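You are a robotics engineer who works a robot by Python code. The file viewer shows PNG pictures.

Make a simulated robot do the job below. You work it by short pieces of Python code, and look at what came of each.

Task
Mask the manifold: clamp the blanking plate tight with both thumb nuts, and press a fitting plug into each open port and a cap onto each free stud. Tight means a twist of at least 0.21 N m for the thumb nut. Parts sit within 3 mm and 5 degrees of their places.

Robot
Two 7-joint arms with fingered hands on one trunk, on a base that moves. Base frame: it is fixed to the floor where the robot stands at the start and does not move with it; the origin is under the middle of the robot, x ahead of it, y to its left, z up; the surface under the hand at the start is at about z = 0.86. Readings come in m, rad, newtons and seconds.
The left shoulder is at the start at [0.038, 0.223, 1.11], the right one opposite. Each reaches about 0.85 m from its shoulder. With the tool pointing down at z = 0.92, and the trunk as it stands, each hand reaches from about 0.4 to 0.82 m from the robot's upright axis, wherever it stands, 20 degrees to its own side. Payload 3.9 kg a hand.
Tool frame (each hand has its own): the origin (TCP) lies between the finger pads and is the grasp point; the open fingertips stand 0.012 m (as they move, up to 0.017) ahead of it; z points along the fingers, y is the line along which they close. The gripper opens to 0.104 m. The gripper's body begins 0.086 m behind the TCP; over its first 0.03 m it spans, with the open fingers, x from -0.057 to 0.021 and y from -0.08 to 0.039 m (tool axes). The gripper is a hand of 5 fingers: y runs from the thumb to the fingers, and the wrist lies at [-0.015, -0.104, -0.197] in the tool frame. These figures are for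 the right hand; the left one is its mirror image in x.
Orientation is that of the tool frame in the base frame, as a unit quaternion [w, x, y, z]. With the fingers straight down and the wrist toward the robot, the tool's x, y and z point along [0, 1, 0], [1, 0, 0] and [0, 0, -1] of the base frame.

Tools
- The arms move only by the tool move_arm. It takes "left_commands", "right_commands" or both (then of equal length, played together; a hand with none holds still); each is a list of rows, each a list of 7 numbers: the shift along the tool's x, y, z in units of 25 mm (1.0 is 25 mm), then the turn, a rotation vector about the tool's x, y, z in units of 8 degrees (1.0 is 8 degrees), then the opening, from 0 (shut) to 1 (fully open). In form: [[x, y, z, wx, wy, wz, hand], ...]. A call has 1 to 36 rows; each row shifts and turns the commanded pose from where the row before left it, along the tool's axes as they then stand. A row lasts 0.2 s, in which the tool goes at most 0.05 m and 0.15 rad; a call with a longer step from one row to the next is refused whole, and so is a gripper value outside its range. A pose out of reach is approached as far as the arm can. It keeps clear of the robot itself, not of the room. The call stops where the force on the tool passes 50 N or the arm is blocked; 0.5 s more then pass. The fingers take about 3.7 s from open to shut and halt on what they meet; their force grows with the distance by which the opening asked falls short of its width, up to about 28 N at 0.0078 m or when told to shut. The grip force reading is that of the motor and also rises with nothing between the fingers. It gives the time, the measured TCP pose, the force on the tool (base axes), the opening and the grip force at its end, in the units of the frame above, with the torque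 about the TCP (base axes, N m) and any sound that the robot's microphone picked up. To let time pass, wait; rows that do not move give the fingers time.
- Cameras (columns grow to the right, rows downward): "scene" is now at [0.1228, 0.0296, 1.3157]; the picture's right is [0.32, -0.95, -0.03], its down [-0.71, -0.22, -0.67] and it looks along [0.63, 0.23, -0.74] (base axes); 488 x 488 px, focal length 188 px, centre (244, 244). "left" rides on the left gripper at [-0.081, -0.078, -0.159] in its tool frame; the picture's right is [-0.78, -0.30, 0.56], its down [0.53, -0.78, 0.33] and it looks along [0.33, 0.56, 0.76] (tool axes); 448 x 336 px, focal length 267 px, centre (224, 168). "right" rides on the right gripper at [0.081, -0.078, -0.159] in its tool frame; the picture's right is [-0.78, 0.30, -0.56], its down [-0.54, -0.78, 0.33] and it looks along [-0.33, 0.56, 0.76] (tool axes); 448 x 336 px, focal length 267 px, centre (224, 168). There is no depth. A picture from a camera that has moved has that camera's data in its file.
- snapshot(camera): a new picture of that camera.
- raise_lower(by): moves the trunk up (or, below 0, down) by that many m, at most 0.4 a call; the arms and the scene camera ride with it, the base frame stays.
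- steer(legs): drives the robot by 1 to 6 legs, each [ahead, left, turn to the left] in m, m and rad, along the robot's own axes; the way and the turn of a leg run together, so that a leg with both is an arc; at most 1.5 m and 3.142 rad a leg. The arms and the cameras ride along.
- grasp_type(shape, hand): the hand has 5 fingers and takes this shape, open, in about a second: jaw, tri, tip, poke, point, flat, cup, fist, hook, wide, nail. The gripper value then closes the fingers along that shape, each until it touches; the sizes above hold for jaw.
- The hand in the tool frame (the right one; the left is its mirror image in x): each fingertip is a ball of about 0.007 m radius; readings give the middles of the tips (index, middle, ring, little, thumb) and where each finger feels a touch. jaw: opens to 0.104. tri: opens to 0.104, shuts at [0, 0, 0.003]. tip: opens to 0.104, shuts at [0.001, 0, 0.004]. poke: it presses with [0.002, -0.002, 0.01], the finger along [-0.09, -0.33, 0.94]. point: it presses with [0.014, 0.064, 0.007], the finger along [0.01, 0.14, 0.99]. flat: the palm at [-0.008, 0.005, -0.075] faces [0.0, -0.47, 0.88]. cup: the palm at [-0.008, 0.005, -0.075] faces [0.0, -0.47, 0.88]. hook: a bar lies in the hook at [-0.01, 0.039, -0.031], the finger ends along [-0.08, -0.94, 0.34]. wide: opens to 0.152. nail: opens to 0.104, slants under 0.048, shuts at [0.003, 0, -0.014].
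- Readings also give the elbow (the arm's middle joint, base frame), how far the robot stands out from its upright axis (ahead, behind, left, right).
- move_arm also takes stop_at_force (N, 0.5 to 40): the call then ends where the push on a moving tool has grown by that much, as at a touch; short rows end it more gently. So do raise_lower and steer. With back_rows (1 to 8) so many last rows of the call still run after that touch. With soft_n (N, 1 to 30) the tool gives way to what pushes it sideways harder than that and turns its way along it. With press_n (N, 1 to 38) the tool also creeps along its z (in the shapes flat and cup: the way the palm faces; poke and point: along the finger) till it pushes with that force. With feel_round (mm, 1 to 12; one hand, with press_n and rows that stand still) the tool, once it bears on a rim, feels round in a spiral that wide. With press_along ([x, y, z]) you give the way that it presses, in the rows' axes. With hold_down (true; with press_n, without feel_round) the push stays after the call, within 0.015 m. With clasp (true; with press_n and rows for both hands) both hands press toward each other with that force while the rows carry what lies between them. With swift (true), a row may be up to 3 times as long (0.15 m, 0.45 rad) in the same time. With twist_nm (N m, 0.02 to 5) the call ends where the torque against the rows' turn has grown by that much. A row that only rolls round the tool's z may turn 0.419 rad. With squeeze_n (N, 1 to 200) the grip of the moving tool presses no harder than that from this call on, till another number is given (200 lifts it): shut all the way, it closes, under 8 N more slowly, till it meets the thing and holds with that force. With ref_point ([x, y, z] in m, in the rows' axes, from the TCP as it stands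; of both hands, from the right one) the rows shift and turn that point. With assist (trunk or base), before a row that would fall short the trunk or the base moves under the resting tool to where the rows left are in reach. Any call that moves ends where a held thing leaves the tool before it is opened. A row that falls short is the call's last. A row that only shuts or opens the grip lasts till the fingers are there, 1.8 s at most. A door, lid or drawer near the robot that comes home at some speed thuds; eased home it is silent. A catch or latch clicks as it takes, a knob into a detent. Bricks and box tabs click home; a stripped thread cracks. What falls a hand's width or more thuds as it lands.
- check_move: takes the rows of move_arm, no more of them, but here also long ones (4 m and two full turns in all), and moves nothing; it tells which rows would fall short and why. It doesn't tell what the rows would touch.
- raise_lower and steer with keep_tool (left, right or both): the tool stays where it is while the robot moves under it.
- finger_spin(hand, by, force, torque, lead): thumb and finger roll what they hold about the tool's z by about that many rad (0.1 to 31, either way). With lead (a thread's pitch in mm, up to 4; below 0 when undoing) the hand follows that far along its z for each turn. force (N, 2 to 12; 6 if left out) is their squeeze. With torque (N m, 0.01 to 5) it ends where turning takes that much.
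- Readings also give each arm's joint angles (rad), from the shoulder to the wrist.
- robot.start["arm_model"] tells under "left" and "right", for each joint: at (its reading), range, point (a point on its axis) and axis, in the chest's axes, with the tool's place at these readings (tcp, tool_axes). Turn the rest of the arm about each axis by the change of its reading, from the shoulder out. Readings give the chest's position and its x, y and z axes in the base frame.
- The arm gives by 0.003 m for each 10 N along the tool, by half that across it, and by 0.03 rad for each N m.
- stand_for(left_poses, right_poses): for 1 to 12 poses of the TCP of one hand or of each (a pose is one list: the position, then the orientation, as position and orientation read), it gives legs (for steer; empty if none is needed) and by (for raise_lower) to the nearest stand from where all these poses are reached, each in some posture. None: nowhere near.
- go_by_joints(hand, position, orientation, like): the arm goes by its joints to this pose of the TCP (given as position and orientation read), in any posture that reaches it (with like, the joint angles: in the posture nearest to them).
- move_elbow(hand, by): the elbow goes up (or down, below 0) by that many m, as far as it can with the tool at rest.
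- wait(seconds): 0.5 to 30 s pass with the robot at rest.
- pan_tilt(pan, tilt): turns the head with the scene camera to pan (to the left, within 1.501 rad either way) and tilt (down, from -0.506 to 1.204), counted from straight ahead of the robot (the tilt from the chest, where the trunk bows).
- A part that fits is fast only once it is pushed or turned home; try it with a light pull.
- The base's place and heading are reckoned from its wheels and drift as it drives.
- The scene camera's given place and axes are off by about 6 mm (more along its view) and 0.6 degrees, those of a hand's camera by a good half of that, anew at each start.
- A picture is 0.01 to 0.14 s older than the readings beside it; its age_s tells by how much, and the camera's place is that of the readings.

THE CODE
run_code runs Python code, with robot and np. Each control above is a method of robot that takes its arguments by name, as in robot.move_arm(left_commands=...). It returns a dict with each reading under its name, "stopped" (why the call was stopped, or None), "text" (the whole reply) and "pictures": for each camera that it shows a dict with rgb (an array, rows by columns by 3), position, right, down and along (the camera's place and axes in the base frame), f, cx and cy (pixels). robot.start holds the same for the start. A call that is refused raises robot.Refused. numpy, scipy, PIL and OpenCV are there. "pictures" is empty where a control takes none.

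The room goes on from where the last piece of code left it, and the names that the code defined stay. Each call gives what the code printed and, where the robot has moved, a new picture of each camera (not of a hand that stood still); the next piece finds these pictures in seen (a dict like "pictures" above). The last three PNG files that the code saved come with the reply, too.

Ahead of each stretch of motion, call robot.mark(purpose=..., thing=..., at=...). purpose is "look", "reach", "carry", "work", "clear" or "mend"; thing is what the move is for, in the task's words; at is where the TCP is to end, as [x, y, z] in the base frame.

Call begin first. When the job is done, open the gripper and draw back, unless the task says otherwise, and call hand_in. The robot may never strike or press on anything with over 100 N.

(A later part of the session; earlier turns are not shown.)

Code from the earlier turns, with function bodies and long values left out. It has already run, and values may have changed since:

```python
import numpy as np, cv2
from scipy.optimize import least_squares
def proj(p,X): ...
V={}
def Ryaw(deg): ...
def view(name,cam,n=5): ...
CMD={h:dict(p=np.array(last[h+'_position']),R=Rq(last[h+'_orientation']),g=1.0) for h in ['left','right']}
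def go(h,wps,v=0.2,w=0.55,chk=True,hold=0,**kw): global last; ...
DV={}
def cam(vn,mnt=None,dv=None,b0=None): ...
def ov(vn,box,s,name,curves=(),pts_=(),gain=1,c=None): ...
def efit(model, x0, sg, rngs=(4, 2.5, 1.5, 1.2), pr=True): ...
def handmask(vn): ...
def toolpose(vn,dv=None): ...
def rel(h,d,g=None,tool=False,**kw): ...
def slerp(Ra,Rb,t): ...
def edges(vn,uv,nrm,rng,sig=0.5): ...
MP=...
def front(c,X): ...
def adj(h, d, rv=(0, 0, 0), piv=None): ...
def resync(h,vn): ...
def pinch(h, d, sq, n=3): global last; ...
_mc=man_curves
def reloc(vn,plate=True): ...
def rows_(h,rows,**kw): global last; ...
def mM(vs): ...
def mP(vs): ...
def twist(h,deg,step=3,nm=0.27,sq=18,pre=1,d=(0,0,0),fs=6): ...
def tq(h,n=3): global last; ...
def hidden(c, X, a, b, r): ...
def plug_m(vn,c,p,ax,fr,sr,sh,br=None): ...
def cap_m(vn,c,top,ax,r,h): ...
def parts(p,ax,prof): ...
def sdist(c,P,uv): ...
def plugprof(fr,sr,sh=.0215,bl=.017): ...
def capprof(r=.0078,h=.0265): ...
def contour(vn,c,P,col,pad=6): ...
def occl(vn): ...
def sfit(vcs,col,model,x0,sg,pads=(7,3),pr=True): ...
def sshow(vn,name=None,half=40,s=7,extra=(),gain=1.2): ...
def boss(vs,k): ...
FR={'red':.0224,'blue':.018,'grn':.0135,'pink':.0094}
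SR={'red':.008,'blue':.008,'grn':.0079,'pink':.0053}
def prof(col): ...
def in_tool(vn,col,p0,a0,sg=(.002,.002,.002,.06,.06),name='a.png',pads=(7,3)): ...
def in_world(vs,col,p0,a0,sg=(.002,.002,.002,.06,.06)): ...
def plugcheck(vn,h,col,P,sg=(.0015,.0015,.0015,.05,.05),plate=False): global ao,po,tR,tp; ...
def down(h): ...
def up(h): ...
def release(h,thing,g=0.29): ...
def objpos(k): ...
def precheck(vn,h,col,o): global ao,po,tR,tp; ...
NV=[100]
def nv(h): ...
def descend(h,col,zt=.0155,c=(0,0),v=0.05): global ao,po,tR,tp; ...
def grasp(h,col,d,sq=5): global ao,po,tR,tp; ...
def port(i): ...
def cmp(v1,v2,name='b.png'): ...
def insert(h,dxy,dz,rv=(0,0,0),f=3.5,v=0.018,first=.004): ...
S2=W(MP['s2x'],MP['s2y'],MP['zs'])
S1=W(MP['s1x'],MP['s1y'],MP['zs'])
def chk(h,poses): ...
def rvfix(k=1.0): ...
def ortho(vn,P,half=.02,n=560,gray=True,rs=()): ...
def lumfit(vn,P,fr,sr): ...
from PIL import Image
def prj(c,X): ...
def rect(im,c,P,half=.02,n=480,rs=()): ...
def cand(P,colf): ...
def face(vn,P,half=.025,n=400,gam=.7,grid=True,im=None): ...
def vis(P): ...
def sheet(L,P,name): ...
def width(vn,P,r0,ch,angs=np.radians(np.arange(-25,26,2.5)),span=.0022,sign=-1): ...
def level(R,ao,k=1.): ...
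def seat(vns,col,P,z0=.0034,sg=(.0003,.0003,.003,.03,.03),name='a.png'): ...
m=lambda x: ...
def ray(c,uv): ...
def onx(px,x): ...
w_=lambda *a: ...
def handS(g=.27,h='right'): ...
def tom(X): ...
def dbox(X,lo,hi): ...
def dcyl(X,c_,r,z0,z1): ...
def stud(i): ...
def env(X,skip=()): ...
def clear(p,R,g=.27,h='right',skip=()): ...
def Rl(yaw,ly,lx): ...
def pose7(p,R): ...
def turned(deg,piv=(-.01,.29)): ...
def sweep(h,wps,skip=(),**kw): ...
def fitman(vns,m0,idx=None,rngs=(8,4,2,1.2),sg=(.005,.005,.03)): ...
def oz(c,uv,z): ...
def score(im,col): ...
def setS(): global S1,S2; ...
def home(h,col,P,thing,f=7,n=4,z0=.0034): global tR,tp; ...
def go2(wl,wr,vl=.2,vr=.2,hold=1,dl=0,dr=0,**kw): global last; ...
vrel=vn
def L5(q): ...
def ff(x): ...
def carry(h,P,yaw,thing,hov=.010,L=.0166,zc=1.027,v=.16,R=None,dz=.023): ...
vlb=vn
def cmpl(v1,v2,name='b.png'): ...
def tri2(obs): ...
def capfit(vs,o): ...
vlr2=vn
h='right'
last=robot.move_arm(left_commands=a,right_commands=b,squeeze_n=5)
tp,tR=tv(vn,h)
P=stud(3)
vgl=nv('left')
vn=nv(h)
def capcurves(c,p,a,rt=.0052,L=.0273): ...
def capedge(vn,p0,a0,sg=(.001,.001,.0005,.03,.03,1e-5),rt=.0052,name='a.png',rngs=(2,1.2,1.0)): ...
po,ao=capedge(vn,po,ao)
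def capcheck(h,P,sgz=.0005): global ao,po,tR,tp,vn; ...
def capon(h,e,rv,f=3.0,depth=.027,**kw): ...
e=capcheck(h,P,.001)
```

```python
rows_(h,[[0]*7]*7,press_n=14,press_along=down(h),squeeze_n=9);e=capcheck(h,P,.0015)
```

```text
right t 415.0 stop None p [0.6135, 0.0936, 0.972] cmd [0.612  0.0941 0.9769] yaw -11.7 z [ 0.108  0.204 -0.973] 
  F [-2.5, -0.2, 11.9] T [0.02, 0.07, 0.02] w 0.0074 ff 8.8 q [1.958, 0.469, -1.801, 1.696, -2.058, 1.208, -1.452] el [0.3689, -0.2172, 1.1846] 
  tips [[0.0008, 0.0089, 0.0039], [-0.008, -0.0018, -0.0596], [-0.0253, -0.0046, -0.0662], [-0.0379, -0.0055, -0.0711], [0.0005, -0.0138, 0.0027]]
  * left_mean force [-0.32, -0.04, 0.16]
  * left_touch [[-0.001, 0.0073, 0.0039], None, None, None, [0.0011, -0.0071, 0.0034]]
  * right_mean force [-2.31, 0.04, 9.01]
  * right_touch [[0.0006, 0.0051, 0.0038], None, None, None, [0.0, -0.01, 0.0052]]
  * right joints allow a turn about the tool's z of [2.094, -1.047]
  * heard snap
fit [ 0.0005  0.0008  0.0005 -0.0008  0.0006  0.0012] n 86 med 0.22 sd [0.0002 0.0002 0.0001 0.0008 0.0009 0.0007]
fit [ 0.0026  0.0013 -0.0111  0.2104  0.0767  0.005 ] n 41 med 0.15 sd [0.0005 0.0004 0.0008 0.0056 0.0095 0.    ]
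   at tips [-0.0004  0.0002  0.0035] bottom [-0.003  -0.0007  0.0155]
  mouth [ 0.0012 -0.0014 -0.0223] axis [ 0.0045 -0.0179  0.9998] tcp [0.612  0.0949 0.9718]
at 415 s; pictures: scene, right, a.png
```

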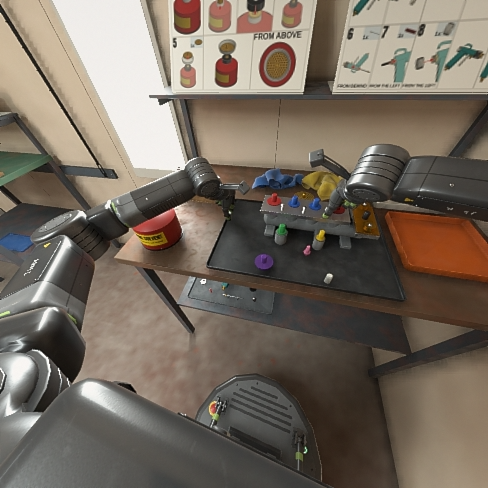

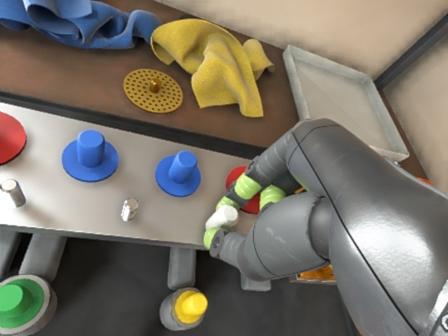

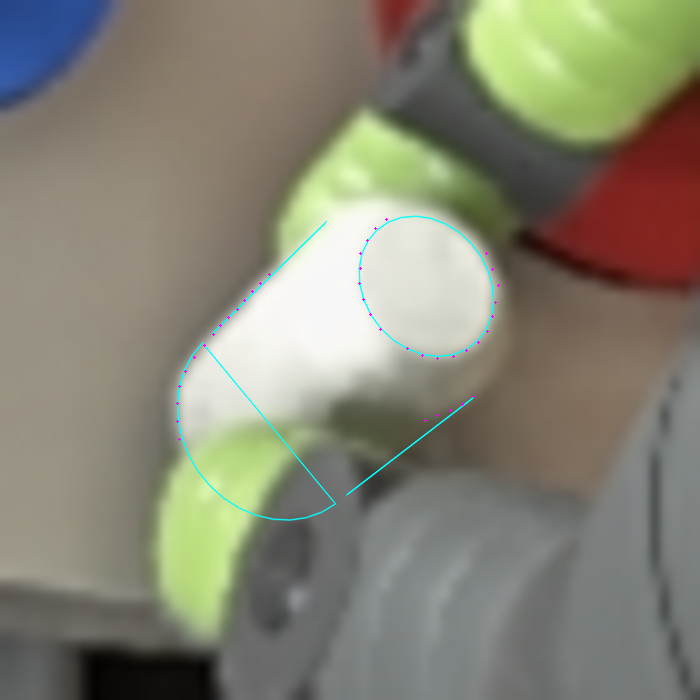

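```python
def capseat(vn,P,name='a.png',z0=.0065,sg=(.0003,.0003,.002,.03,.03)):
    c=cam(vn);keep=V[vn].get('mask');V[vn]['mask']=occl(vn)
    m=lambda x:[(vn,c,X,None) for X in capcurves(c,P+x[:3],[x[3],x[4],1],.005)]
    x=efit(m,[0,0,z0,0,0],sg,rngs=(3,2,1.2,1.0));V[vn]['mask']=keep;u=proj(c,P-[0,0,.007]).astype(int)
    if name: ov(vn,(u[0]-35,u[1]-35,u[0]+35,u[1]+35),10,name,curves=[q[2] for q in m(x)],pts_=np.concatenate([e[ok] for e,n,ok,_ in efit.E]))
    return x
capseat(vn,P,None)
rows_(h,[[0]*7]*7,press_n=1.5,press_along=up(h))
vn=nv(h);view(vn,h);reloc(vn,False);print(toolpose(vn)[0]);capseat(vn,P)
```

```text
fit [-0.0003 -0.0005  0.0085  0.0021 -0.0023] n 40 med 0.13 sd [0.0002 0.0002 0.0005 0.0092 0.0052]
right t 416.7 stop None p [0.6129, 0.0947, 0.9799] cmd [0.6135 0.0936 0.972 ] yaw -11.7 z [ 0.105  0.201 -0.974] 
  F [-0.5, 1.5, -0.6] T [0.01, -0.03, 0.01] w 0.0073 ff 3.4 q [1.974, 0.469, -1.792, 1.696, -2.033, 1.222, -1.468] el [0.3652, -0.2192, 1.1915] 
  tips [[0.0015, 0.0108, 0.0034], [-0.008, -0.0023, -0.0556], [-0.0255, -0.0052, -0.0641], [-0.0367, -0.0062, -0.0693], [-0.0007, -0.0144, 0.0028]]
  * left_mean force [-0.14, -0.03, 0.05]
  * left_touch [[-0.0012, 0.0065, 0.0037], None, None, None, [0.0012, -0.0073, 0.0036]]
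  * right_mean force [-1.35, 0.72, 1.62]
  * right_touch [[0.0012, 0.0062, 0.0045], None, None, None, [-0.0001, -0.0078, 0.0045]]
  * right joints allow a turn about the tool's z of [1.92, -1.047]
  * heard pop
fit [-0.0005  0.0001  0.0001  0.0001 -0.0002  0.0011] n 87 med 0.23 sd [0.0002 0.0002 0.0002 0.0008 0.0009 0.0007]
[0.6118 0.095  0.9796]
fit [-0.0003 -0.0003  0.005   0.0155  0.0242] n 30 med 0.25 sd [0.0002 0.0002 0.0006 0.0093 0.0081]
at 417 s; pictures: scene, right, a.png
```

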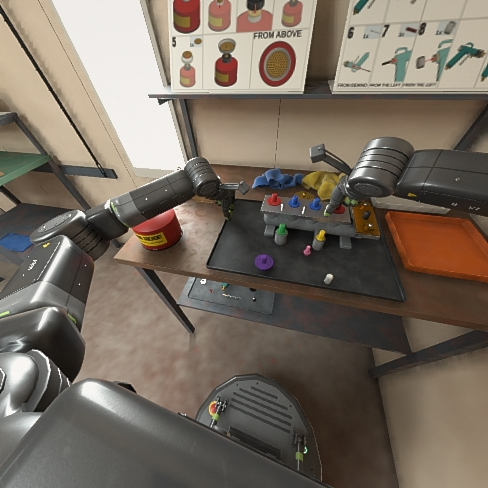

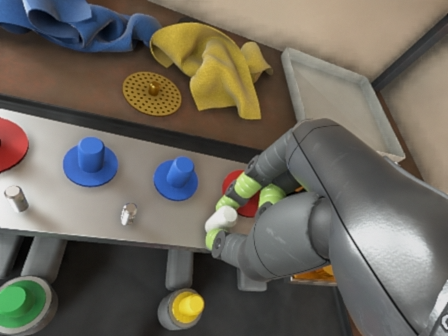

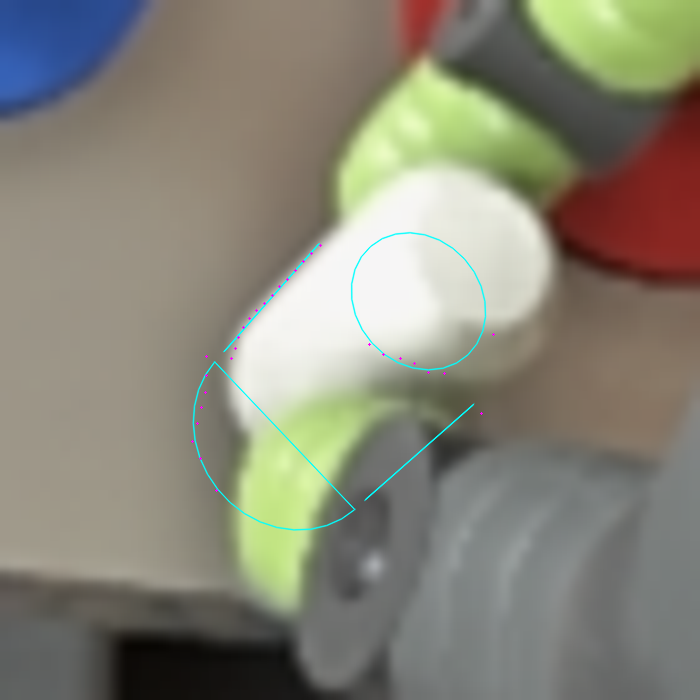

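```python
x=capseat(vn,P,z0=.014);tp,tR=toolpose(vn);po=tR.inv().apply(P+x[:3]-tp);ao=tR.inv().apply([x[3],x[4],1]);print(po,ao)
resync(h,vn)
robot.mark(purpose="mend",thing="cap",at=list(CMD[h]['p']+[0,0,.018]))
rel(h,[0,.0004,.018],v=.04,hold=1,squeeze_n=6)
e=capcheck(h,P,.0005)
```

```text
fit [-0.0005 -0.0006  0.0151  0.0098 -0.014 ] n 42 med 0.14 sd [0.0002 0.0002 0.0005 0.0074 0.0049]
[ 0.004  -0.0004 -0.0134] [ 0.2071  0.0763 -0.9755]
right t 417.7 stop None p [0.6131, 0.094, 0.9969] cmd [0.6124 0.0952 0.9977] yaw -11.8 z [ 0.105  0.201 -0.974] 
  F [-0.2, -0.2, 0.2] T [0.01, 0.01, 0.0] w 0.0073 ff 3.4 q [2.0, 0.469, -1.772, 1.681, -1.997, 1.241, -1.499] el [0.3639, -0.2164, 1.1977] 
  tips [[0.001, 0.0121, 0.0047], [-0.0076, -0.0033, -0.0535], [-0.0248, -0.0051, -0.0622], [-0.0364, -0.0075, -0.0676], [-0.0001, -0.0129, 0.0032]]
  * left_touch [[-0.0008, 0.0071, 0.0035], None, None, None, [0.0001, -0.0069, 0.0026]]
  * right_touch [[0.0009, 0.0078, 0.0037], None, None, None, [-0.0006, -0.007, 0.0044]]
  * right joints allow a turn about the tool's z of [1.92, -1.047]
fit [ 0.      0.0001 -0.0004 -0.0001  0.0002  0.002 ] n 88 med 0.29 sd [0.0002 0.0002 0.0002 0.0008 0.0009 0.0007]
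fit [ 0.0041  0.0013 -0.0135  0.2222  0.1216  0.005 ] n 42 med 0.15 sd [0.0003 0.0002 0.0004 0.0051 0.0105 0.    ]
   at tips [ 0.0003 -0.0008  0.0035] bottom [-0.0018 -0.0019  0.013 ]
  mouth [ 0.0006 -0.0012  0.0062] axis [ 0.0516 -0.0127  0.9986] tcp [0.6127 0.0943 0.9977]
at 418 s; pictures: scene, right, a.png
```

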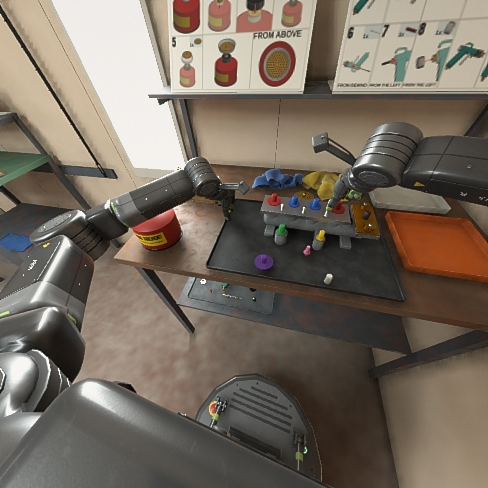

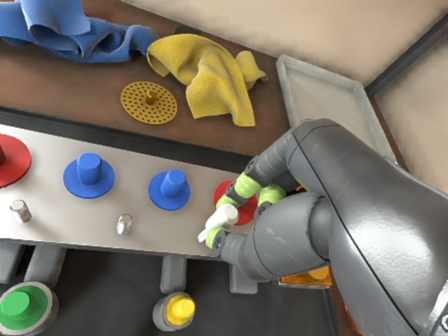

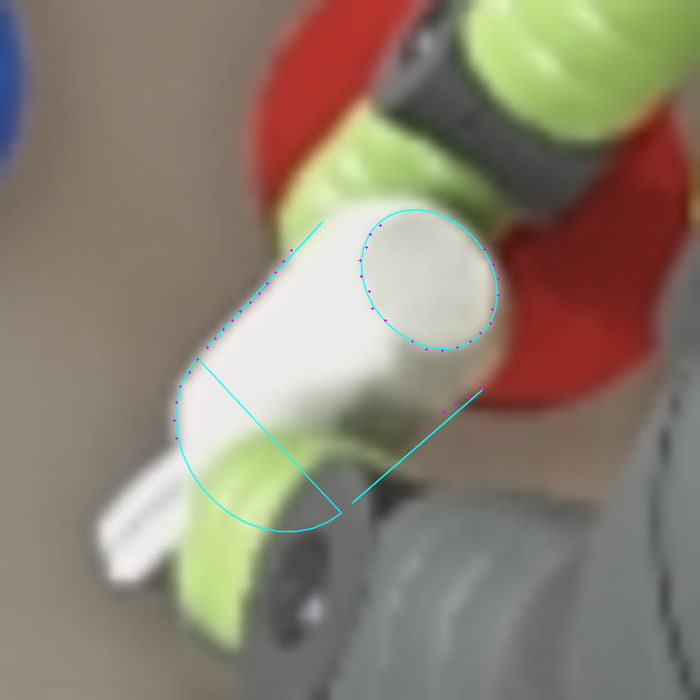

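```python
robot.mark(purpose="work",thing="cap",at=list(CMD[h]['p']-[0,0,.026]))
capon(h,e-[-.0002,-.0005,0],(0,0,0),f=4,squeeze_n=7)
print(last['right_position'][2]);assert last['right_position'][2]<.977
rows_(h,[[0]*7]*7,press_n=14,press_along=down(h),squeeze_n=12)
vn=nv(h);view(vn,h);reloc(vn,False);print(toolpose(vn)[0]);x=capseat(vn,P,z0=.0085)
```

```text
right t 420.3 stop stopped in row 10 (right hand): the force on the tool changed by as much as was asked; the commanded pose now lies on the row's line, as far along as the tool got p [0.6115, 0.0949, 0.9735] cmd [0.6116 0.0959 0.9645] yaw -11.7 z [ 0.106  0.2   -0.974] 
  F [-0.9, 0.8, 0.7] T [-0.02, 0.01, -0.02] w 0.009 ff 4.8 q [1.96, 0.468, -1.792, 1.698, -2.049, 1.222, -1.459] el [0.3681, -0.2139, 1.1868] 
  tips [[0.0011, 0.0113, 0.0036], [-0.0082, -0.0028, -0.055], [-0.0253, -0.0062, -0.0621], [-0.0359, -0.0073, -0.0676], [0.0008, -0.014, 0.0032]]
  * left_touch [[-0.0009, 0.0071, 0.0038], None, None, None, [0.0015, -0.0077, 0.003]]
  * right_touch [[0.0013, 0.0057, 0.0042], None, None, None, [0.0015, -0.0086, 0.0029]]
  * right joints allow a turn about the tool's z of [1.92, -1.047]
  * stopped in row 10 (right hand) the force on the tool changed by as much as was asked; the commanded pose now lies on the row's line, as far along as the tool got
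0.9735
right t 422.0 stop None p [0.612, 0.0968, 0.9721] cmd [0.6115 0.0949 0.9735] yaw -11.7 z [ 0.106  0.205 -0.973] 
  F [-2.3, -1.4, 13.9] T [0.03, 0.05, -0.01] w 0.0069 ff 11.9 q [1.951, 0.468, -1.792, 1.696, -2.061, 1.213, -1.452] el [0.3658, -0.2173, 1.1848] 
  tips [[0.0009, 0.0101, 0.0039], [-0.0081, -0.0026, -0.0584], [-0.0257, -0.0043, -0.065], [-0.0368, -0.0054, -0.0696], [0.0011, -0.0132, 0.003]]
  * left_mean force [0.16, 0.13, 0.0]
  * left_touch [[-0.0007, 0.0063, 0.0045], None, None, None, [0.001, -0.0062, 0.0029]]
  * right_mean force [-1.8, -0.87, 11.73]
  * right_touch [[0.0014, 0.0059, 0.0037], None, None, None, [-0.0007, -0.01, 0.0058]]
  * right joints allow a turn about the tool's z of [2.094, -1.047]
fit [ 0.0005  0.0004  0.0004 -0.0007  0.0004  0.0009] n 97 med 0.4 sd [0.0002 0.0002 0.0001 0.0008 0.0009 0.0006]
[0.6111 0.0965 0.9713]
fit [ 0.0001  0.      0.0086 -0.0092 -0.0001] n 38 med 0.11 sd [0.0002 0.0002 0.0005 0.0089 0.0051]
at 422 s; pictures: scene, right, a.png
```

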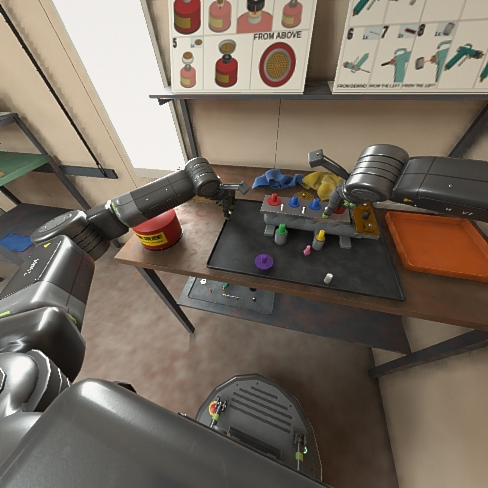

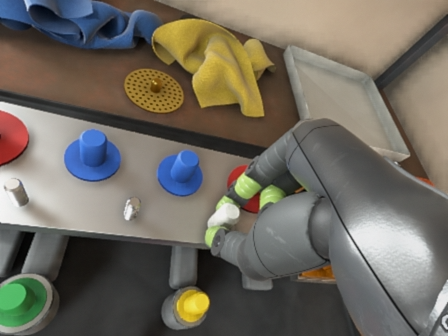

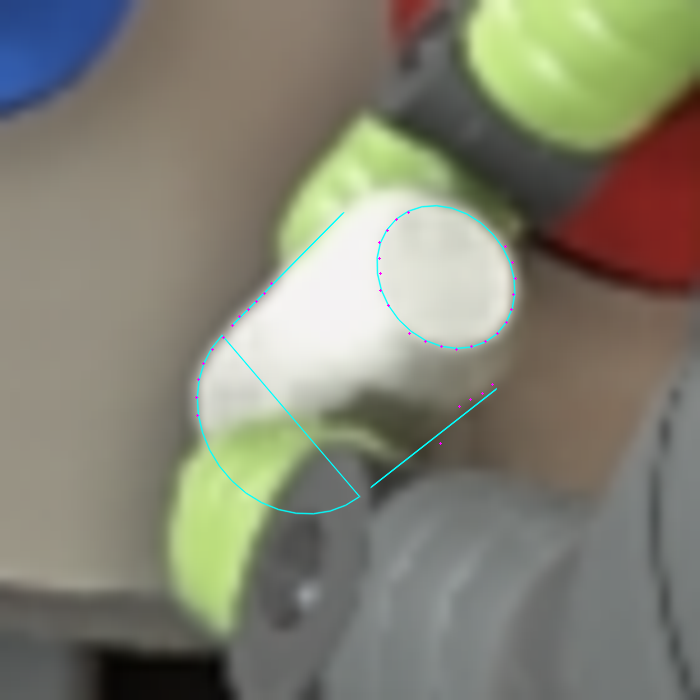

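```python
tp,tR=toolpose(vn);print('cmd',CMD[h]['p'],tp)
# unload first (the arm gives about 4 mm under the push), then open and rise
robot.mark(purpose="mend",thing="cap",at=list(tp+[0,0,.008]))
t1=CMD[h]['R'].inv().apply([0,0,.004])/.025;t2=CMD[h]['R'].inv().apply([0,-.0005,.008])/.025
rows_(h,[list(t1)+[0,0,0,0],[0]*6+[.2],list(t2/2)+[0,0,0,.2],list(t2/2)+[0,0,0,.2],[0]*6+[.2]])
vn=nv(h);view(vn,h);reloc(vn,False);tp,tR=toolpose(vn);x=capseat(vn,P,z0=.0085)
d=tR.inv().apply(P+x[:3]-[0,0,.010]-tp)-[.0005,-.0008,.0035];print(tp,d)
```

```text
cmd [0.612  0.0968 0.9721] [0.6111 0.0965 0.9713]
right t 424.2 stop None p [0.612, 0.0939, 0.9746] cmd [0.612  0.0968 0.9721] yaw -11.7 z [ 0.103  0.2   -0.974] 
  F [-0.4, 0.8, 0.6] T [0.0, 0.03, 0.01] w 0.0201 ff 0.0 q [1.962, 0.473, -1.787, 1.7, -2.047, 1.223, -1.463] el [0.3641, -0.2157, 1.1887] 
  tips [[-0.0006, 0.0179, 0.0043], [-0.0093, -0.004, -0.0466], [-0.0251, -0.0073, -0.0548], [-0.0359, -0.0083, -0.062], [-0.0002, -0.0192, 0.0034]]
  * left_touch [[-0.001, 0.0068, 0.0041], None, None, None, [0.0013, -0.0068, 0.0027]]
  * right joints allow a turn about the tool's z of [1.92, -1.047]
  * heard snap
fit [ 0.0005  0.0001  0.0003 -0.0001  0.0005  0.0015] n 91 med 0.29 sd [0.0002 0.0002 0.0002 0.0008 0.0009 0.0006]
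fit [-0.     -0.0004  0.0101  0.009  -0.0089] n 56 med 0.22 sd [0.0002 0.0002 0.0004 0.0066 0.0046]
[0.6113 0.0944 0.9756] [ 0.002   0.0005 -0.0058]
at 424 s; pictures: scene, right, a.png
```

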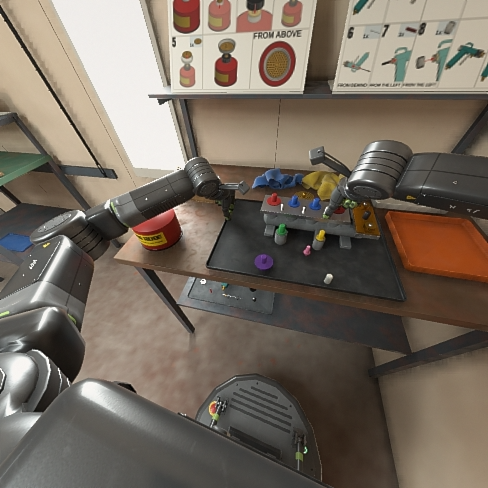

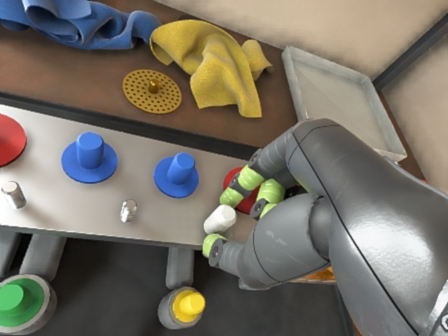

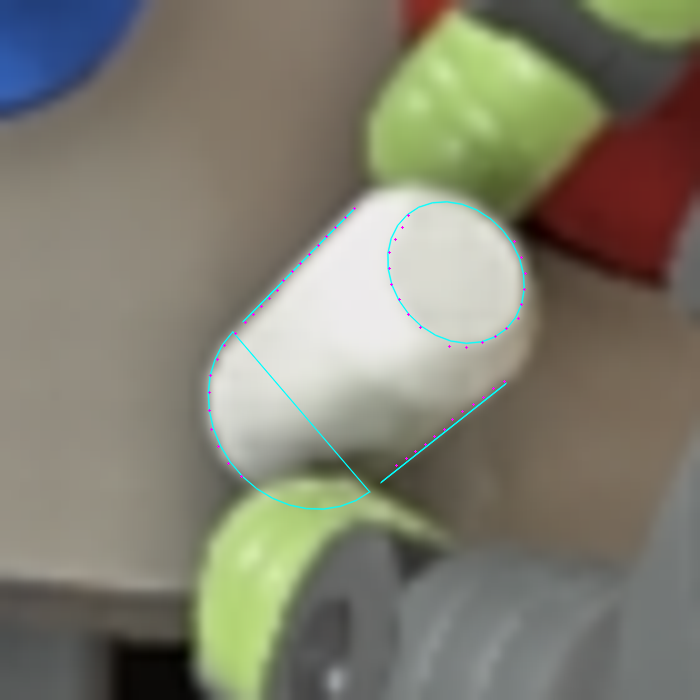

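```python
vs=[v for v in V if v.startswith('right') and v[5:].isdigit() and int(v[5:])>=NV[0]-9]
for v in vs:
    print(v,toolpose(v)[0],end=' ')
    if toolpose(v)[0][2]<.979: capseat(v,P,None,z0=.009)
    else: print()
sel=[v for v in vs if toolpose(v)[0][2]<.979]
Image.fromarray(np.hstack([face(v,P-[0,0,.005],half=.021,n=336,gam=1.5)[:,60:-60] for v in sel])).save('b.png')
view('scene170','scene');ov('scene170',(290,185,360,235),16,'c.png',curves=capcurves(cam('scene170'),P+[0,0,.01],[0,0,1])[:3]);print(last['text'][-300:])
```

```text
right161 [0.6105 0.0961 0.9785] fit [-0.0002 -0.0002  0.0081  0.0092 -0.0031] n 43 med 0.14 sd [0.0002 0.0002 0.0005 0.0071 0.0046]
right162 [0.6108 0.0964 0.9772] fit [-0.0002 -0.0001  0.0085  0.0044 -0.0083] n 42 med 0.14 sd [0.0002 0.0002 0.0005 0.0082 0.0053]
right163 [0.6111 0.0964 0.9837] 
right164 [0.6107 0.095  1.0041] 
right165 [0.6122 0.095  0.976 ] fit [-0.0001 -0.0003  0.0096  0.0091 -0.0082] n 42 med 0.04 sd [0.0002 0.0002 0.0005 0.0075 0.0047]
right166 [0.612  0.0949 0.9718] fit [-0.0004 -0.0005  0.0087  0.0017 -0.002 ] n 40 med 0.12 sd [0.0002 0.0002 0.0005 0.0091 0.0052]
right167 [0.6118 0.095  0.9796] 
right168 [0.6127 0.0943 0.9977] 
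right169 [0.6111 0.0965 0.9713] fit [ 0.0001  0.      0.0085 -0.0088 -0.0005] n 39 med 0.11 sd [0.0002 0.0002 0.0005 0.009  0.0052]
right170 [0.6113 0.0944 0.9756] fit [-0.     -0.0004  0.0101  0.0094 -0.0087] n 56 med 0.21 sd [0.0002 0.0002 0.0004 0.0066 0.0046]
vel left (down, up): [-0.225, 0.166]
robot x, y, heading: [0.0202, 0.1218, 0.049]
stands out: [0.641, 0.404, 0.534, 0.422]
chest position: [0.0226, 0.1209, 1.1089]
chest axes: [[0.9936, 0.0474, -0.1023], [-0.0477, 0.9989, -0.0008], [0.1021, 0.0056, 0.9948]]
head pan, tilt: [0.326, 0.744]
heard: snap
at 424 s; pictures: b.png, c.png
```

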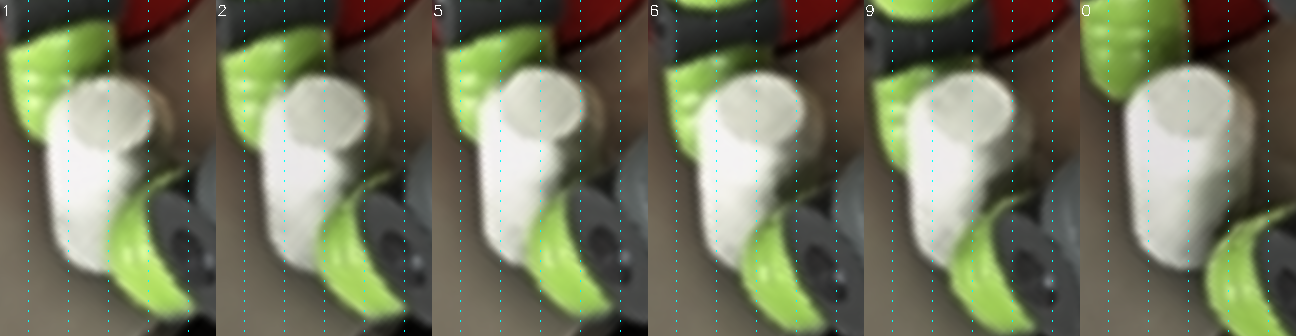

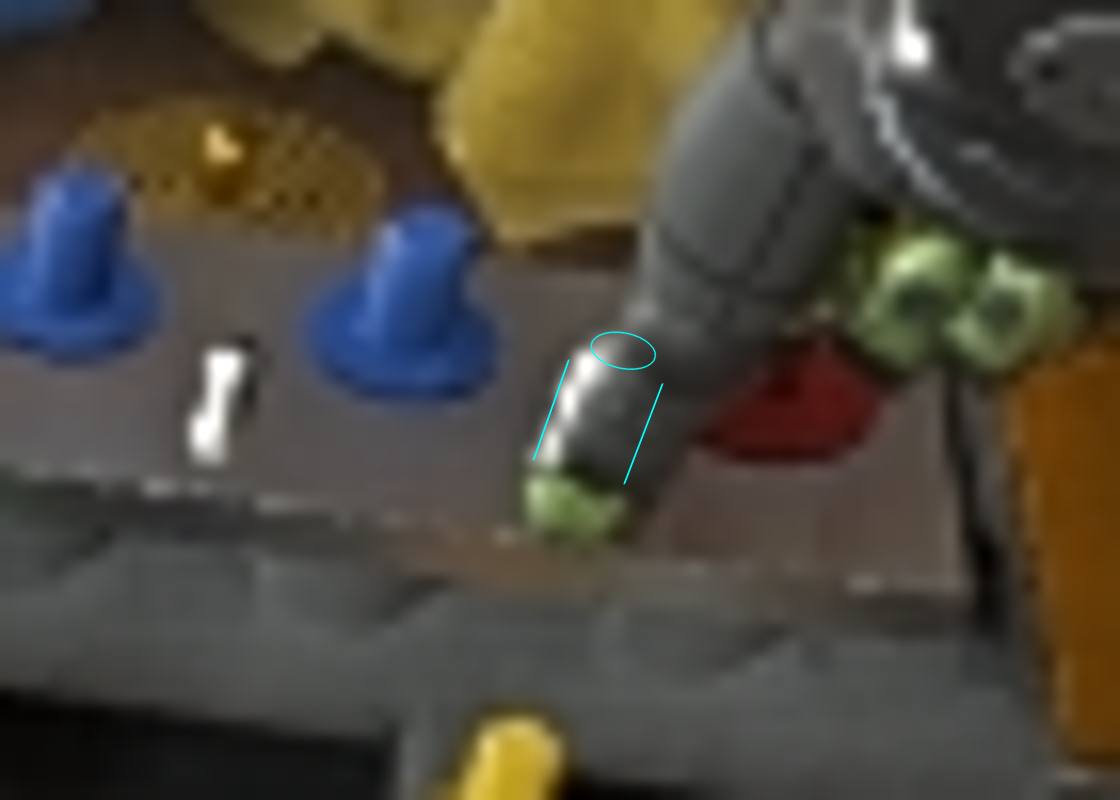

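```python
resync(h,vn)
robot.mark(purpose="work",thing="cap",at=list(CMD[h]['p']+[0,0,.006]))
pinch(h,d*[.8,0,1],6,n=4);F0=np.array(last[h+'_mean force'])
def tug(h,dz,still=4):
    global last
    t=CMD[h]['R'].inv().apply([0,0,dz])/.025
    last=robot.move_arm(**{h+'_commands':[list(t)+[0,0,0,0]]+[[0]*7]*still});CMD[h]['p']=CMD[h]['p']+[0,0,dz]
    print('tug',dz,'t',last['time_s'],'p',last[h+'_position'],'F',last[h+'_force'],'mean',last[h+'_mean force'],'ff',last[h+'_finger_force'],'heard',last.get('heard'),last['stopped']);return last[h+'_mean force'][2]
v0=nv(h);view(v0,h);reloc(v0,False);print(toolpose(v0)[0]);capseat(v0,P,None,z0=.0095)
tug(h,.0012)
vn=nv(h);view(vn,h);reloc(vn,False);print(toolpose(vn)[0]);capseat(vn,P,z0=.0095)
```

```text
right t 426.2 stop None p [0.6109, 0.0943, 0.9801] cmd [0.6114 0.0945 0.9811] yaw -11.7 z [ 0.104  0.199 -0.975] 
  F [0.8, 0.3, -0.6] T [-0.03, 0.01, 0.0] w 0.0125 ff 6.3 q [1.97, 0.471, -1.782, 1.7, -2.037, 1.232, -1.468] el [0.3643, -0.2175, 1.1912] 
  tips [[0.0002, 0.0109, 0.0038], [-0.0089, -0.0028, -0.0545], [-0.0247, -0.0068, -0.0634], [-0.036, -0.0088, -0.068], [-0.0006, -0.0146, 0.002]]
  * left_mean force [0.07, 0.05, 0.1]
  * left_touch [[-0.0015, 0.0066, 0.004], None, None, None, [0.0008, -0.0069, 0.0029]]
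  * right_mean force [1.22, 0.28, -0.02]
  * right_touch [[0.001, 0.0059, 0.0033], None, None, None, [-0.0002, -0.008, 0.0024]]
  * right joints allow a turn about the tool's z of [1.92, -1.047]
fit [ 0.0005  0.0001  0.0004 -0.0003  0.0008  0.0015] n 90 med 0.32 sd [0.0002 0.0002 0.0002 0.0008 0.0009 0.0007]
[0.6112 0.0948 0.9807]
fit [-0.0002 -0.0004  0.0103  0.0126 -0.0087] n 43 med 0.13 sd [0.0002 0.0002 0.0005 0.0066 0.0045]
tug 0.0012 t 427.3 p [0.6124, 0.0943, 0.9812] F [0.5, -1.6, -1.8] mean [0.25, -0.63, -2.16] ff 6.3 heard None None
fit [-0.0004  0.0006 -0.0003 -0.0003 -0.0001  0.0008] n 91 med 0.3 sd [0.0002 0.0002 0.0002 0.0008 0.0009 0.0006]
[0.6113 0.0953 0.9815]
fit [-0.0002 -0.0002  0.0097  0.0062 -0.0084] n 43 med 0.13 sd [0.0002 0.0002 0.0005 0.0067 0.0049]
at 427 s; pictures: scene, right, a.png
```

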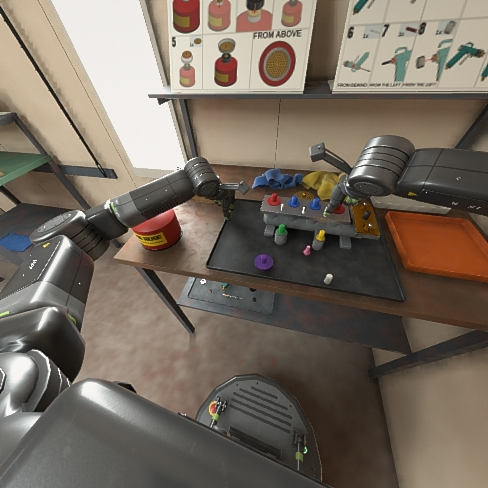

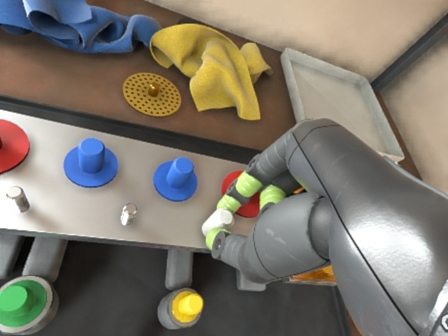

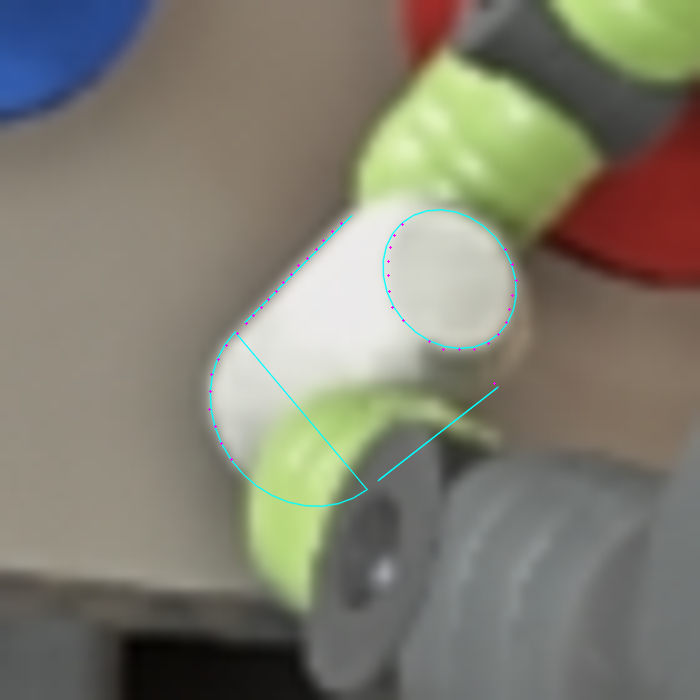

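```python
PLG={'p1':('red',port(1)),'p2':('blue',port(2)),'p3':('blue',port(3)),'p4':('red',port(4)),'s1':('grn',S1),'s2':('yel',S2)}
LM={k:v[1]+[0,0,.003] for k,v in PLG.items()}
def arc(c,p,r,side,n=16,amp=88):
    v=(p-c['position'])*[1,1,0];v/=np.linalg.norm(v);s=np.cross(v,[0,0,1]);t=np.radians(np.linspace(-amp,amp,n))[:,None];return p+r*(side*v*np.cos(t)+s*np.sin(t))
SH=np.array([0,0,.0215,.0022])
def lm_curves(c,LM,keys,SH):
    C=[]
    for k in keys:
        col=PLG[k][0];p=LM[k];C+=[arc(c,p-[0,0,.0003],FR[col]+SH[0],1),arc(c,p-[0,0,SH[3]],FR[col]+SH[0],-1),arc(c,p+[0,0,SH[2]],SR[col]-.0005+SH[1],1,10)]
    return C
def joint(vs,rngs=(2,1.2,1.0)):
    ks=list(LM);mk=['x','y','th','xF','xB','yL','yR','t1','t2','tx','zts']
    def un(x): return {**MP,**dict(zip(mk,x[:11]))},dict(zip(ks,x[11:29].reshape(-1,3))),x[29:33],dict(zip(vs,x[33:].reshape(-1,6)))
    x=np.r_[[MP[k] for k in mk],np.concatenate([LM[k] for k in ks]),SH,np.concatenate([DV.get(v,np.zeros(6)) for v in vs])];x0=x.copy();x0[33:]=0
    sg=np.r_[.001,.001,.005,[.0004]*8,[.001]*18,[.0003]*4,([.0007]*3+[.002]*3)*len(vs)]
    def curves(v,c,x):
        m,lm,sh_,_=un(x);C=_mc(m,c);return C[4:8]+[C[14],C[16]]+[C[25],C[28]]+lm_curves(c,lm,[k for k in ks if k not in ABS.get(v,())],sh_)
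    for rng in rngs:
        E={};dv=un(x)[3]
        for v in vs:
            c=cam(v,dv=dv[v]);ee=[]
            for X in curves(v,c,x):
                uv=proj(c,X);t=np.gradient(uv,axis=0);n=np.c_[t[:,1],-t[:,0]];n/=np.linalg.norm(n,axis=1)[:,None]+1e-12
                e,ok=edges(v,uv,n,rng);M=V[v]['mask'];ok&=front(c,X)&(M[np.clip(uv[:,1],0,335).astype(int),np.clip(uv[:,0],0,447).astype(int)]==0);ee.append((e,n,ok))
            e,n,ok=[np.concatenate(a) for a in zip(*ee)];X0=np.concatenate(curves(v,c,x))[ok]
            Jm=np.stack([(np.concatenate(curves(v,c,x+1e-5*(np.arange(len(x))==j)))[ok]-X0)/1e-5 for j in range(33)],-1);E[v]=(e[ok],n[ok],X0,Jm)
        xl=x[:33].copy()
        def ff(x):
            dv=un(x)[3];r=np.concatenate([((proj(cam(v,dv=dv[v]),E[v][2]+E[v][3]@(x[:33]-xl))-E[v][0])*E[v][1]).sum(1)/.3 for v in vs]);ff.r=r
            return np.r_[.6*np.sign(r)*np.sqrt(np.log1p(r*r)),(x-x0)/sg]
        x=least_squares(ff,x,x_scale=sg,max_nfev=15).x
    m,lm,sh_,dv=un(x);print('n',len(ff.r),'med',np.median(abs(ff.r))*.3,'dMP',x[:11]-x0[:11],'SH',sh_);MP.update(m);LM.update(lm);SH[:]=sh_;DV.update(dv);setS()
    for k in ks: print(k,tom(LM[k]))
for v in('right131','right132','right133','right134','right135','right136','right137'): print(v,toolpose(v)[0] if v in V else None)
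ABS={vrel:('p1','p2'),vlb:('p1',)}
capv=['right161','right162','right165','right166','right169','right170','right171','right172']
joint(capv+['right164',vrel,vlb,vlr2]);P=stud(3)
for v in capv: print(v,toolpose(v)[0],end=' ');capseat(v,P,None,z0=.009,sg=(.0001,.0001,.003,.03,.03))
```

```text
right131 [0.7685 0.002  0.8959]
right132 [0.7662 0.002  0.8966]
right133 [0.5618 0.094  0.959 ]
right134 [0.5612 0.0935 0.9348]
right135 [0.5605 0.0941 0.9331]
right136 [0.5606 0.0935 0.9351]
right137 [0.5602 0.0932 0.9355]
n 2793 med 0.13501530119574923 dMP [ 0.0004  0.0005  0.0033  0.0002  0.0001  0.0001 -0.0007 -0.0002 -0.0004  0.      0.0003] SH [-0.0003  0.0004  0.0213  0.0027]
p1 [0.0002 0.2703 0.9608]
p2 [0.0001 0.2081 0.9608]
p3 [-0.      0.1459  0.961 ]
p4 [-0.      0.0836  0.9607]
s1 [-0.0863  0.2302  0.9193]
s2 [-0.0863  0.1195  0.9173]
right161 [0.6107 0.0964 0.9786] fit [-0.0001 -0.0001  0.0081  0.0119  0.0004] n 43 med 0.13 sd [0.0001 0.0001 0.0002 0.007  0.0042]
right162 [0.6109 0.0966 0.9769] fit [-0.0001 -0.0001  0.0083  0.0085 -0.0029] n 43 med 0.13 sd [0.0001 0.0001 0.0002 0.0082 0.0047]
right165 [0.6122 0.0952 0.9763] fit [-0.0001 -0.0002  0.0099  0.0149 -0.0017] n 41 med 0.11 sd [0.0001 0.0001 0.0002 0.0077 0.0043]
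right166 [0.612  0.0953 0.9716] fit [-0.0001 -0.0002  0.0083  0.0184  0.0033] n 40 med 0.12 sd [0.0001 0.0001 0.0002 0.0097 0.0049]
right169 [0.6111 0.0966 0.9711] fit [-0.     -0.      0.0085 -0.0076  0.0023] n 39 med 0.12 sd [0.0001 0.0001 0.0002 0.0089 0.0048]
right170 [0.6115 0.0948 0.9753] fit [-0.0001 -0.0001  0.01    0.0123 -0.0035] n 56 med 0.18 sd [0.0001 0.0001 0.0002 0.0063 0.0041]
right171 [0.6111 0.0953 0.9807] fit [-0.0001 -0.0001  0.0099  0.0181 -0.0047] n 43 med 0.13 sd [0.0001 0.0001 0.0002 0.0068 0.0042]
right172 [0.6113 0.0956 0.9816] fit [-0.0001 -0.0001  0.0096  0.0116 -0.0026] n 42 med 0.13 sd [0.0001 0.0001 0.0002 0.0069 0.0044]
at 427 s; pictures: none, as the robot has not moved
```

```python
def tug(h,dz,still=3,n=1,**kw):
    global last
    t=CMD[h]['R'].inv().apply([0,0,dz])/.025/n
    last=robot.move_arm(**{h+'_commands':[list(t)+[0,0,0,0]]*n+[[0]*7]*still},**kw);CMD[h]['p']=CMD[h]['p']+[0,0,dz]
    print('tug',dz,'t',last['time_s'],'p',last[h+'_position'],'F',last[h+'_force'],'mean',last.get(h+'_mean force'),'ff',last[h+'_finger_force'],'heard',last.get('heard'),last['stopped'],last.get(h+'_touch'));return last[h+'_force'][2]
def look(h,P,z0=.009):
    global vn,tp,tR
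    vn=nv(h);view(vn,h);handmask(vn)
    def m(x):
        c=cam(vn,dv=x);C=_mc(MP,c);return [(vn,c,X,front(c,X)) for X in C[4:8]+[C[14],C[16]]+lm_curves(c,LM,list(LM),SH)]
    DV[vn]=efit(m,np.zeros(6),[.0007]*3+[.002]*3,rngs=(2.5,1.5,1.0));tp,tR=toolpose(vn);print(vn,tp)
    if P is not None: return capseat(vn,P,z0=z0,sg=(.0001,.0001,.003,.03,.03))
tug(h,-.007,n=4,squeeze_n=11);look(h,P)
```

```text
tug -0.007 t 428.8 p [0.6104, 0.0943, 0.9801] F [-1.3, -1.8, 6.5] mean [-1.48, -2.22, 5.65] ff 11.4 heard None None [[0.0019, 0.0065, 0.0031], None, None, None, [0.0003, -0.0079, 0.0026]]
fit [-0.0014  0.0013  0.0003 -0.0015 -0.     -0.0009] n 217 med 0.13 sd [0.0002 0.0002 0.0001 0.0009 0.0011 0.0005]
right173 [0.6114 0.0954 0.9795]
fit [-0.0001 -0.0001  0.0098  0.0107  0.0001] n 39 med 0.12 sd [0.0001 0.0001 0.0002 0.0076 0.0043]
at 429 s; pictures: scene, a.png
```

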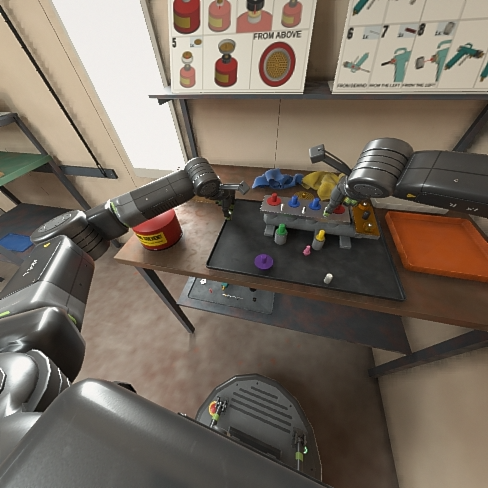

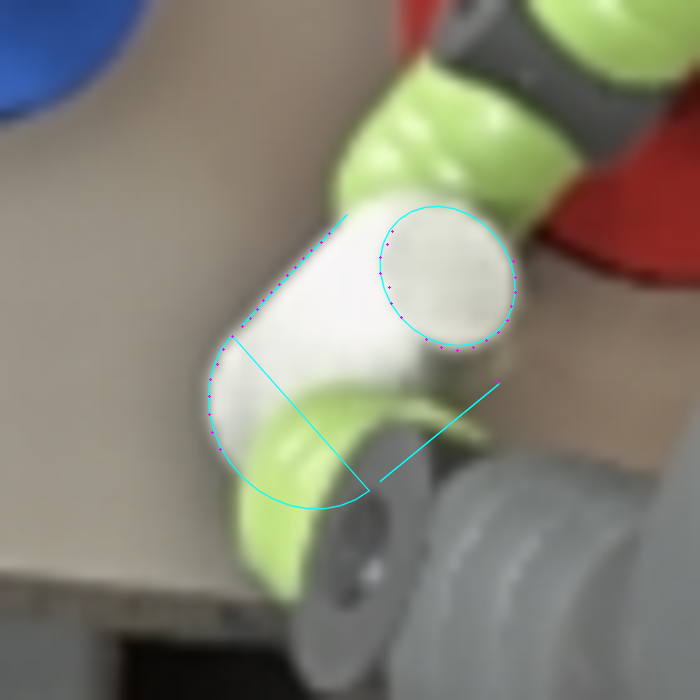

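```python
def letgo(h,thing,dz,g=.28):
    robot.mark(purpose="clear",thing=thing,at=list(CMD[h]['p']+[0,0,.04]))
    t=CMD[h]['R'].inv().apply([0,0,dz])/.025;rows_(h,[list(t)+[0,0,0,0]]*(abs(dz)>0)+[[0]*6+[g]])
h='right';letgo(h,"cap",.004,.27);look(h,stud(3));resync(h,vn);Image.open('a.png').save('c.png')
o2=np.array([.4588,.0537,.8912]);p0=CMD[h]['p'].copy();pg=o2+[0,0,-.006+.030];dd=(pg-p0)[:2]
wr=[(p0+[0,0,.038],None,None),(np.r_[p0[:2]+.45*dd,1.005],Ryaw(-15),None),(pg+[0,0,.015],None,.28),(pg,None,None)];sweep(h,wr,v=.16)
h='left';poL2,aoL2=capedge(vgl,[.0011,.0027,-.0066],[.016,.1,-1],name=None)
P=stud(1);Rp=level(Ryaw(3),aoL2,.8);tg=P+[0,0,.006]-Rp.apply(poL2-.0273*aoL2);p0=CMD[h]['p'].copy();dd=(tg-p0)[:2];print(clear(tg-[0,0,.025],Rp,.28,'left',skip=('stud1',)))
wl=[(p0+[0,0,.03],None,0),(np.r_[p0[:2]+.25*dd,1.015],slerp(CMD[h]['R'],Rp,.5),0),(np.r_[p0[:2]+.96*dd,1.022],Rp,0),(tg,None,0)];sweep(h,wl,v=.15,skip=('cap1','tray'))
robot.mark(purpose="carry",thing="cap",at=list(tg-[0,0,.024]))
go2(wl,wr,vl=.15,vr=.16,hold=1,dl=1,squeeze_n=5)
vc2=nv('right');o2=precheck(vc2,'right','cap',o2);Image.open('a.png').save('b.png')
look(h,None);po,ao=capedge(vn,poL2,aoL2,rngs=(3,2,1.2,1));e=tp+tR.apply(po-.0273*ao)-P;print(e,tR.apply(ao))
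```

```text
right t 430.5 stop None p [0.6119, 0.0952, 0.9786] cmd [0.6114 0.0945 0.9753] yaw -11.7 z [ 0.105  0.201 -0.974] 
  F [0.5, 1.1, 0.2] T [0.01, 0.02, -0.03] w 0.0295 ff 0.0 q [1.965, 0.469, -1.782, 1.696, -2.04, 1.23, -1.468] el [0.3648, -0.2166, 1.1879] 
  tips [[-0.0007, 0.0209, 0.0038], [-0.0078, -0.003, -0.0513], [-0.025, -0.0058, -0.0569], [-0.0371, -0.0089, -0.0631], [-0.0002, -0.0218, 0.0024]]
  * left_touch [[-0.0004, 0.0072, 0.0039], None, None, None, [0.0007, -0.0063, 0.0033]]
  * right joints allow a turn about the tool's z of [1.92, -1.047]
fit [-0.0004  0.0003 -0.0011  0.0008  0.0006 -0.0014] n 219 med 0.13 sd [0.0002 0.0002 0.0001 0.0009 0.0011 0.0005]
right174 [0.6113 0.0959 0.9792]
fit [-0.0001 -0.0001  0.01    0.011  -0.0038] n 65 med 0.24 sd [0.0001 0.0001 0.0002 0.0062 0.0042]
10 ['9 stud3', '9 stud3', '16 stud3', '24 plug4', '24 stud3', '25 stud3', '27 stud3', '34 stud3', '42 stud3', '49 body', '53 body', '59 body', '65 body', '60 cap2', '49 cap2', '40 cap2', '31 cap2', '23 cap2', '20 cap2', '17 cap2']
fit [ 0.001   0.0026 -0.0066  0.013   0.0957  0.005 ] n 45 med 0.12 sd [0.0002 0.0002 0.0005 0.0052 0.0065 0.    ]
   at tips [0.0009 0.0016 0.0035] bottom [ 0.0006 -0.      0.0206]
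(np.float64(0.011868223997201707), 'body', 3)
12 ['78 body', '82 body', '83 body', '84 body', '82 body', '79 body', '77 body', '76 body', '77 body', '79 body', '77 body', '76 body', '67 body', '60 body', '53 plug1', '43 plug1', '35 plug1', '30 plug1', '29 plug1', '31 plug1', '28 stud1', '23 stud1', '20 stud1', '17 stud1']
left t 434.2 stop None p [0.5951, 0.2188, 1.0062] cmd [0.596  0.2194 1.0051] yaw 2.7 z [ 0.07   0.016 -0.997] 
  F [0.6, -0.3, 0.3] T [0.02, 0.0, 0.01] w 0.0096 ff 4.8 q [1.613, 0.44, -1.208, 1.682, 0.878, -1.625, 1.087] el [0.3486, 0.4821, 1.094] 
  tips [[-0.0008, 0.0116, 0.0041], [0.0078, -0.0024, -0.0571], [0.0251, -0.0057, -0.0643], [0.0372, -0.006, -0.0697], [-0.0001, -0.0135, 0.0034]]
  * left_touch [[-0.0011, 0.0067, 0.0041], None, None, None, [0.0007, -0.0068, 0.0029]]
  * left joints allow a turn about the tool's z of [2.443, -1.92]
  * right joints allow a turn about the tool's z of [4.887, -1.396]
right t 434.2 stop None p [0.458, 0.0529, 0.9149] cmd [0.4588 0.0537 0.9152] yaw -14.9 z [ 0.006  0.002 -1.   ] 
  F [0.4, -0.1, 0.1] T [-0.06, -0.03, 0.0] w 0.0299 ff 0.1 q [1.998, 0.499, -1.888, 2.189, -2.025, 1.546, -1.114] el [0.3614, -0.2255, 1.1964] 
  tips [[0.0004, 0.0222, 0.0028], [-0.0098, -0.004, -0.047], [-0.0248, -0.0067, -0.0554], [-0.037, -0.0095, -0.0619], [-0.0002, -0.0218, 0.0024]]
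  * left_touch [[-0.0011, 0.0067, 0.0041], None, None, None, [0.0007, -0.0068, 0.0029]]
  * left joints allow a turn about the tool's z of [2.443, -1.92]
  * right joints allow a turn about the tool's z of [4.887, -1.396]
sfit [0.4579 0.0545 0.8912] n 79 med 0.08 sd [0.0001 0.0002 0.0004]
  obj [0.4579 0.0545 0.8912] tcp [0.4578 0.0536 0.9149] in tool [ 0.0009 -0.0003  0.0237]
fit [-0.0012  0.0004 -0.0008 -0.0006 -0.0026  0.007 ] n 239 med 0.13 sd [0.0003 0.0002 0.0001 0.0009 0.0011 0.0005]
left176 [0.5936 0.2196 1.0065]
fit [ 0.0009  0.0024 -0.0067  0.0003  0.0998  0.005 ] n 49 med 0.13 sd [0.0002 0.0002 0.0004 0.0051 0.0063 0.    ]
   at tips [0.0009 0.0014 0.0035] bottom [ 0.0009 -0.0003  0.0205]
[-0.0029  0.0006  0.0074] [ 0.0289 -0.0178  0.9994]
at 434 s; pictures: scene, right, left, c.png, b.png, a.png
```

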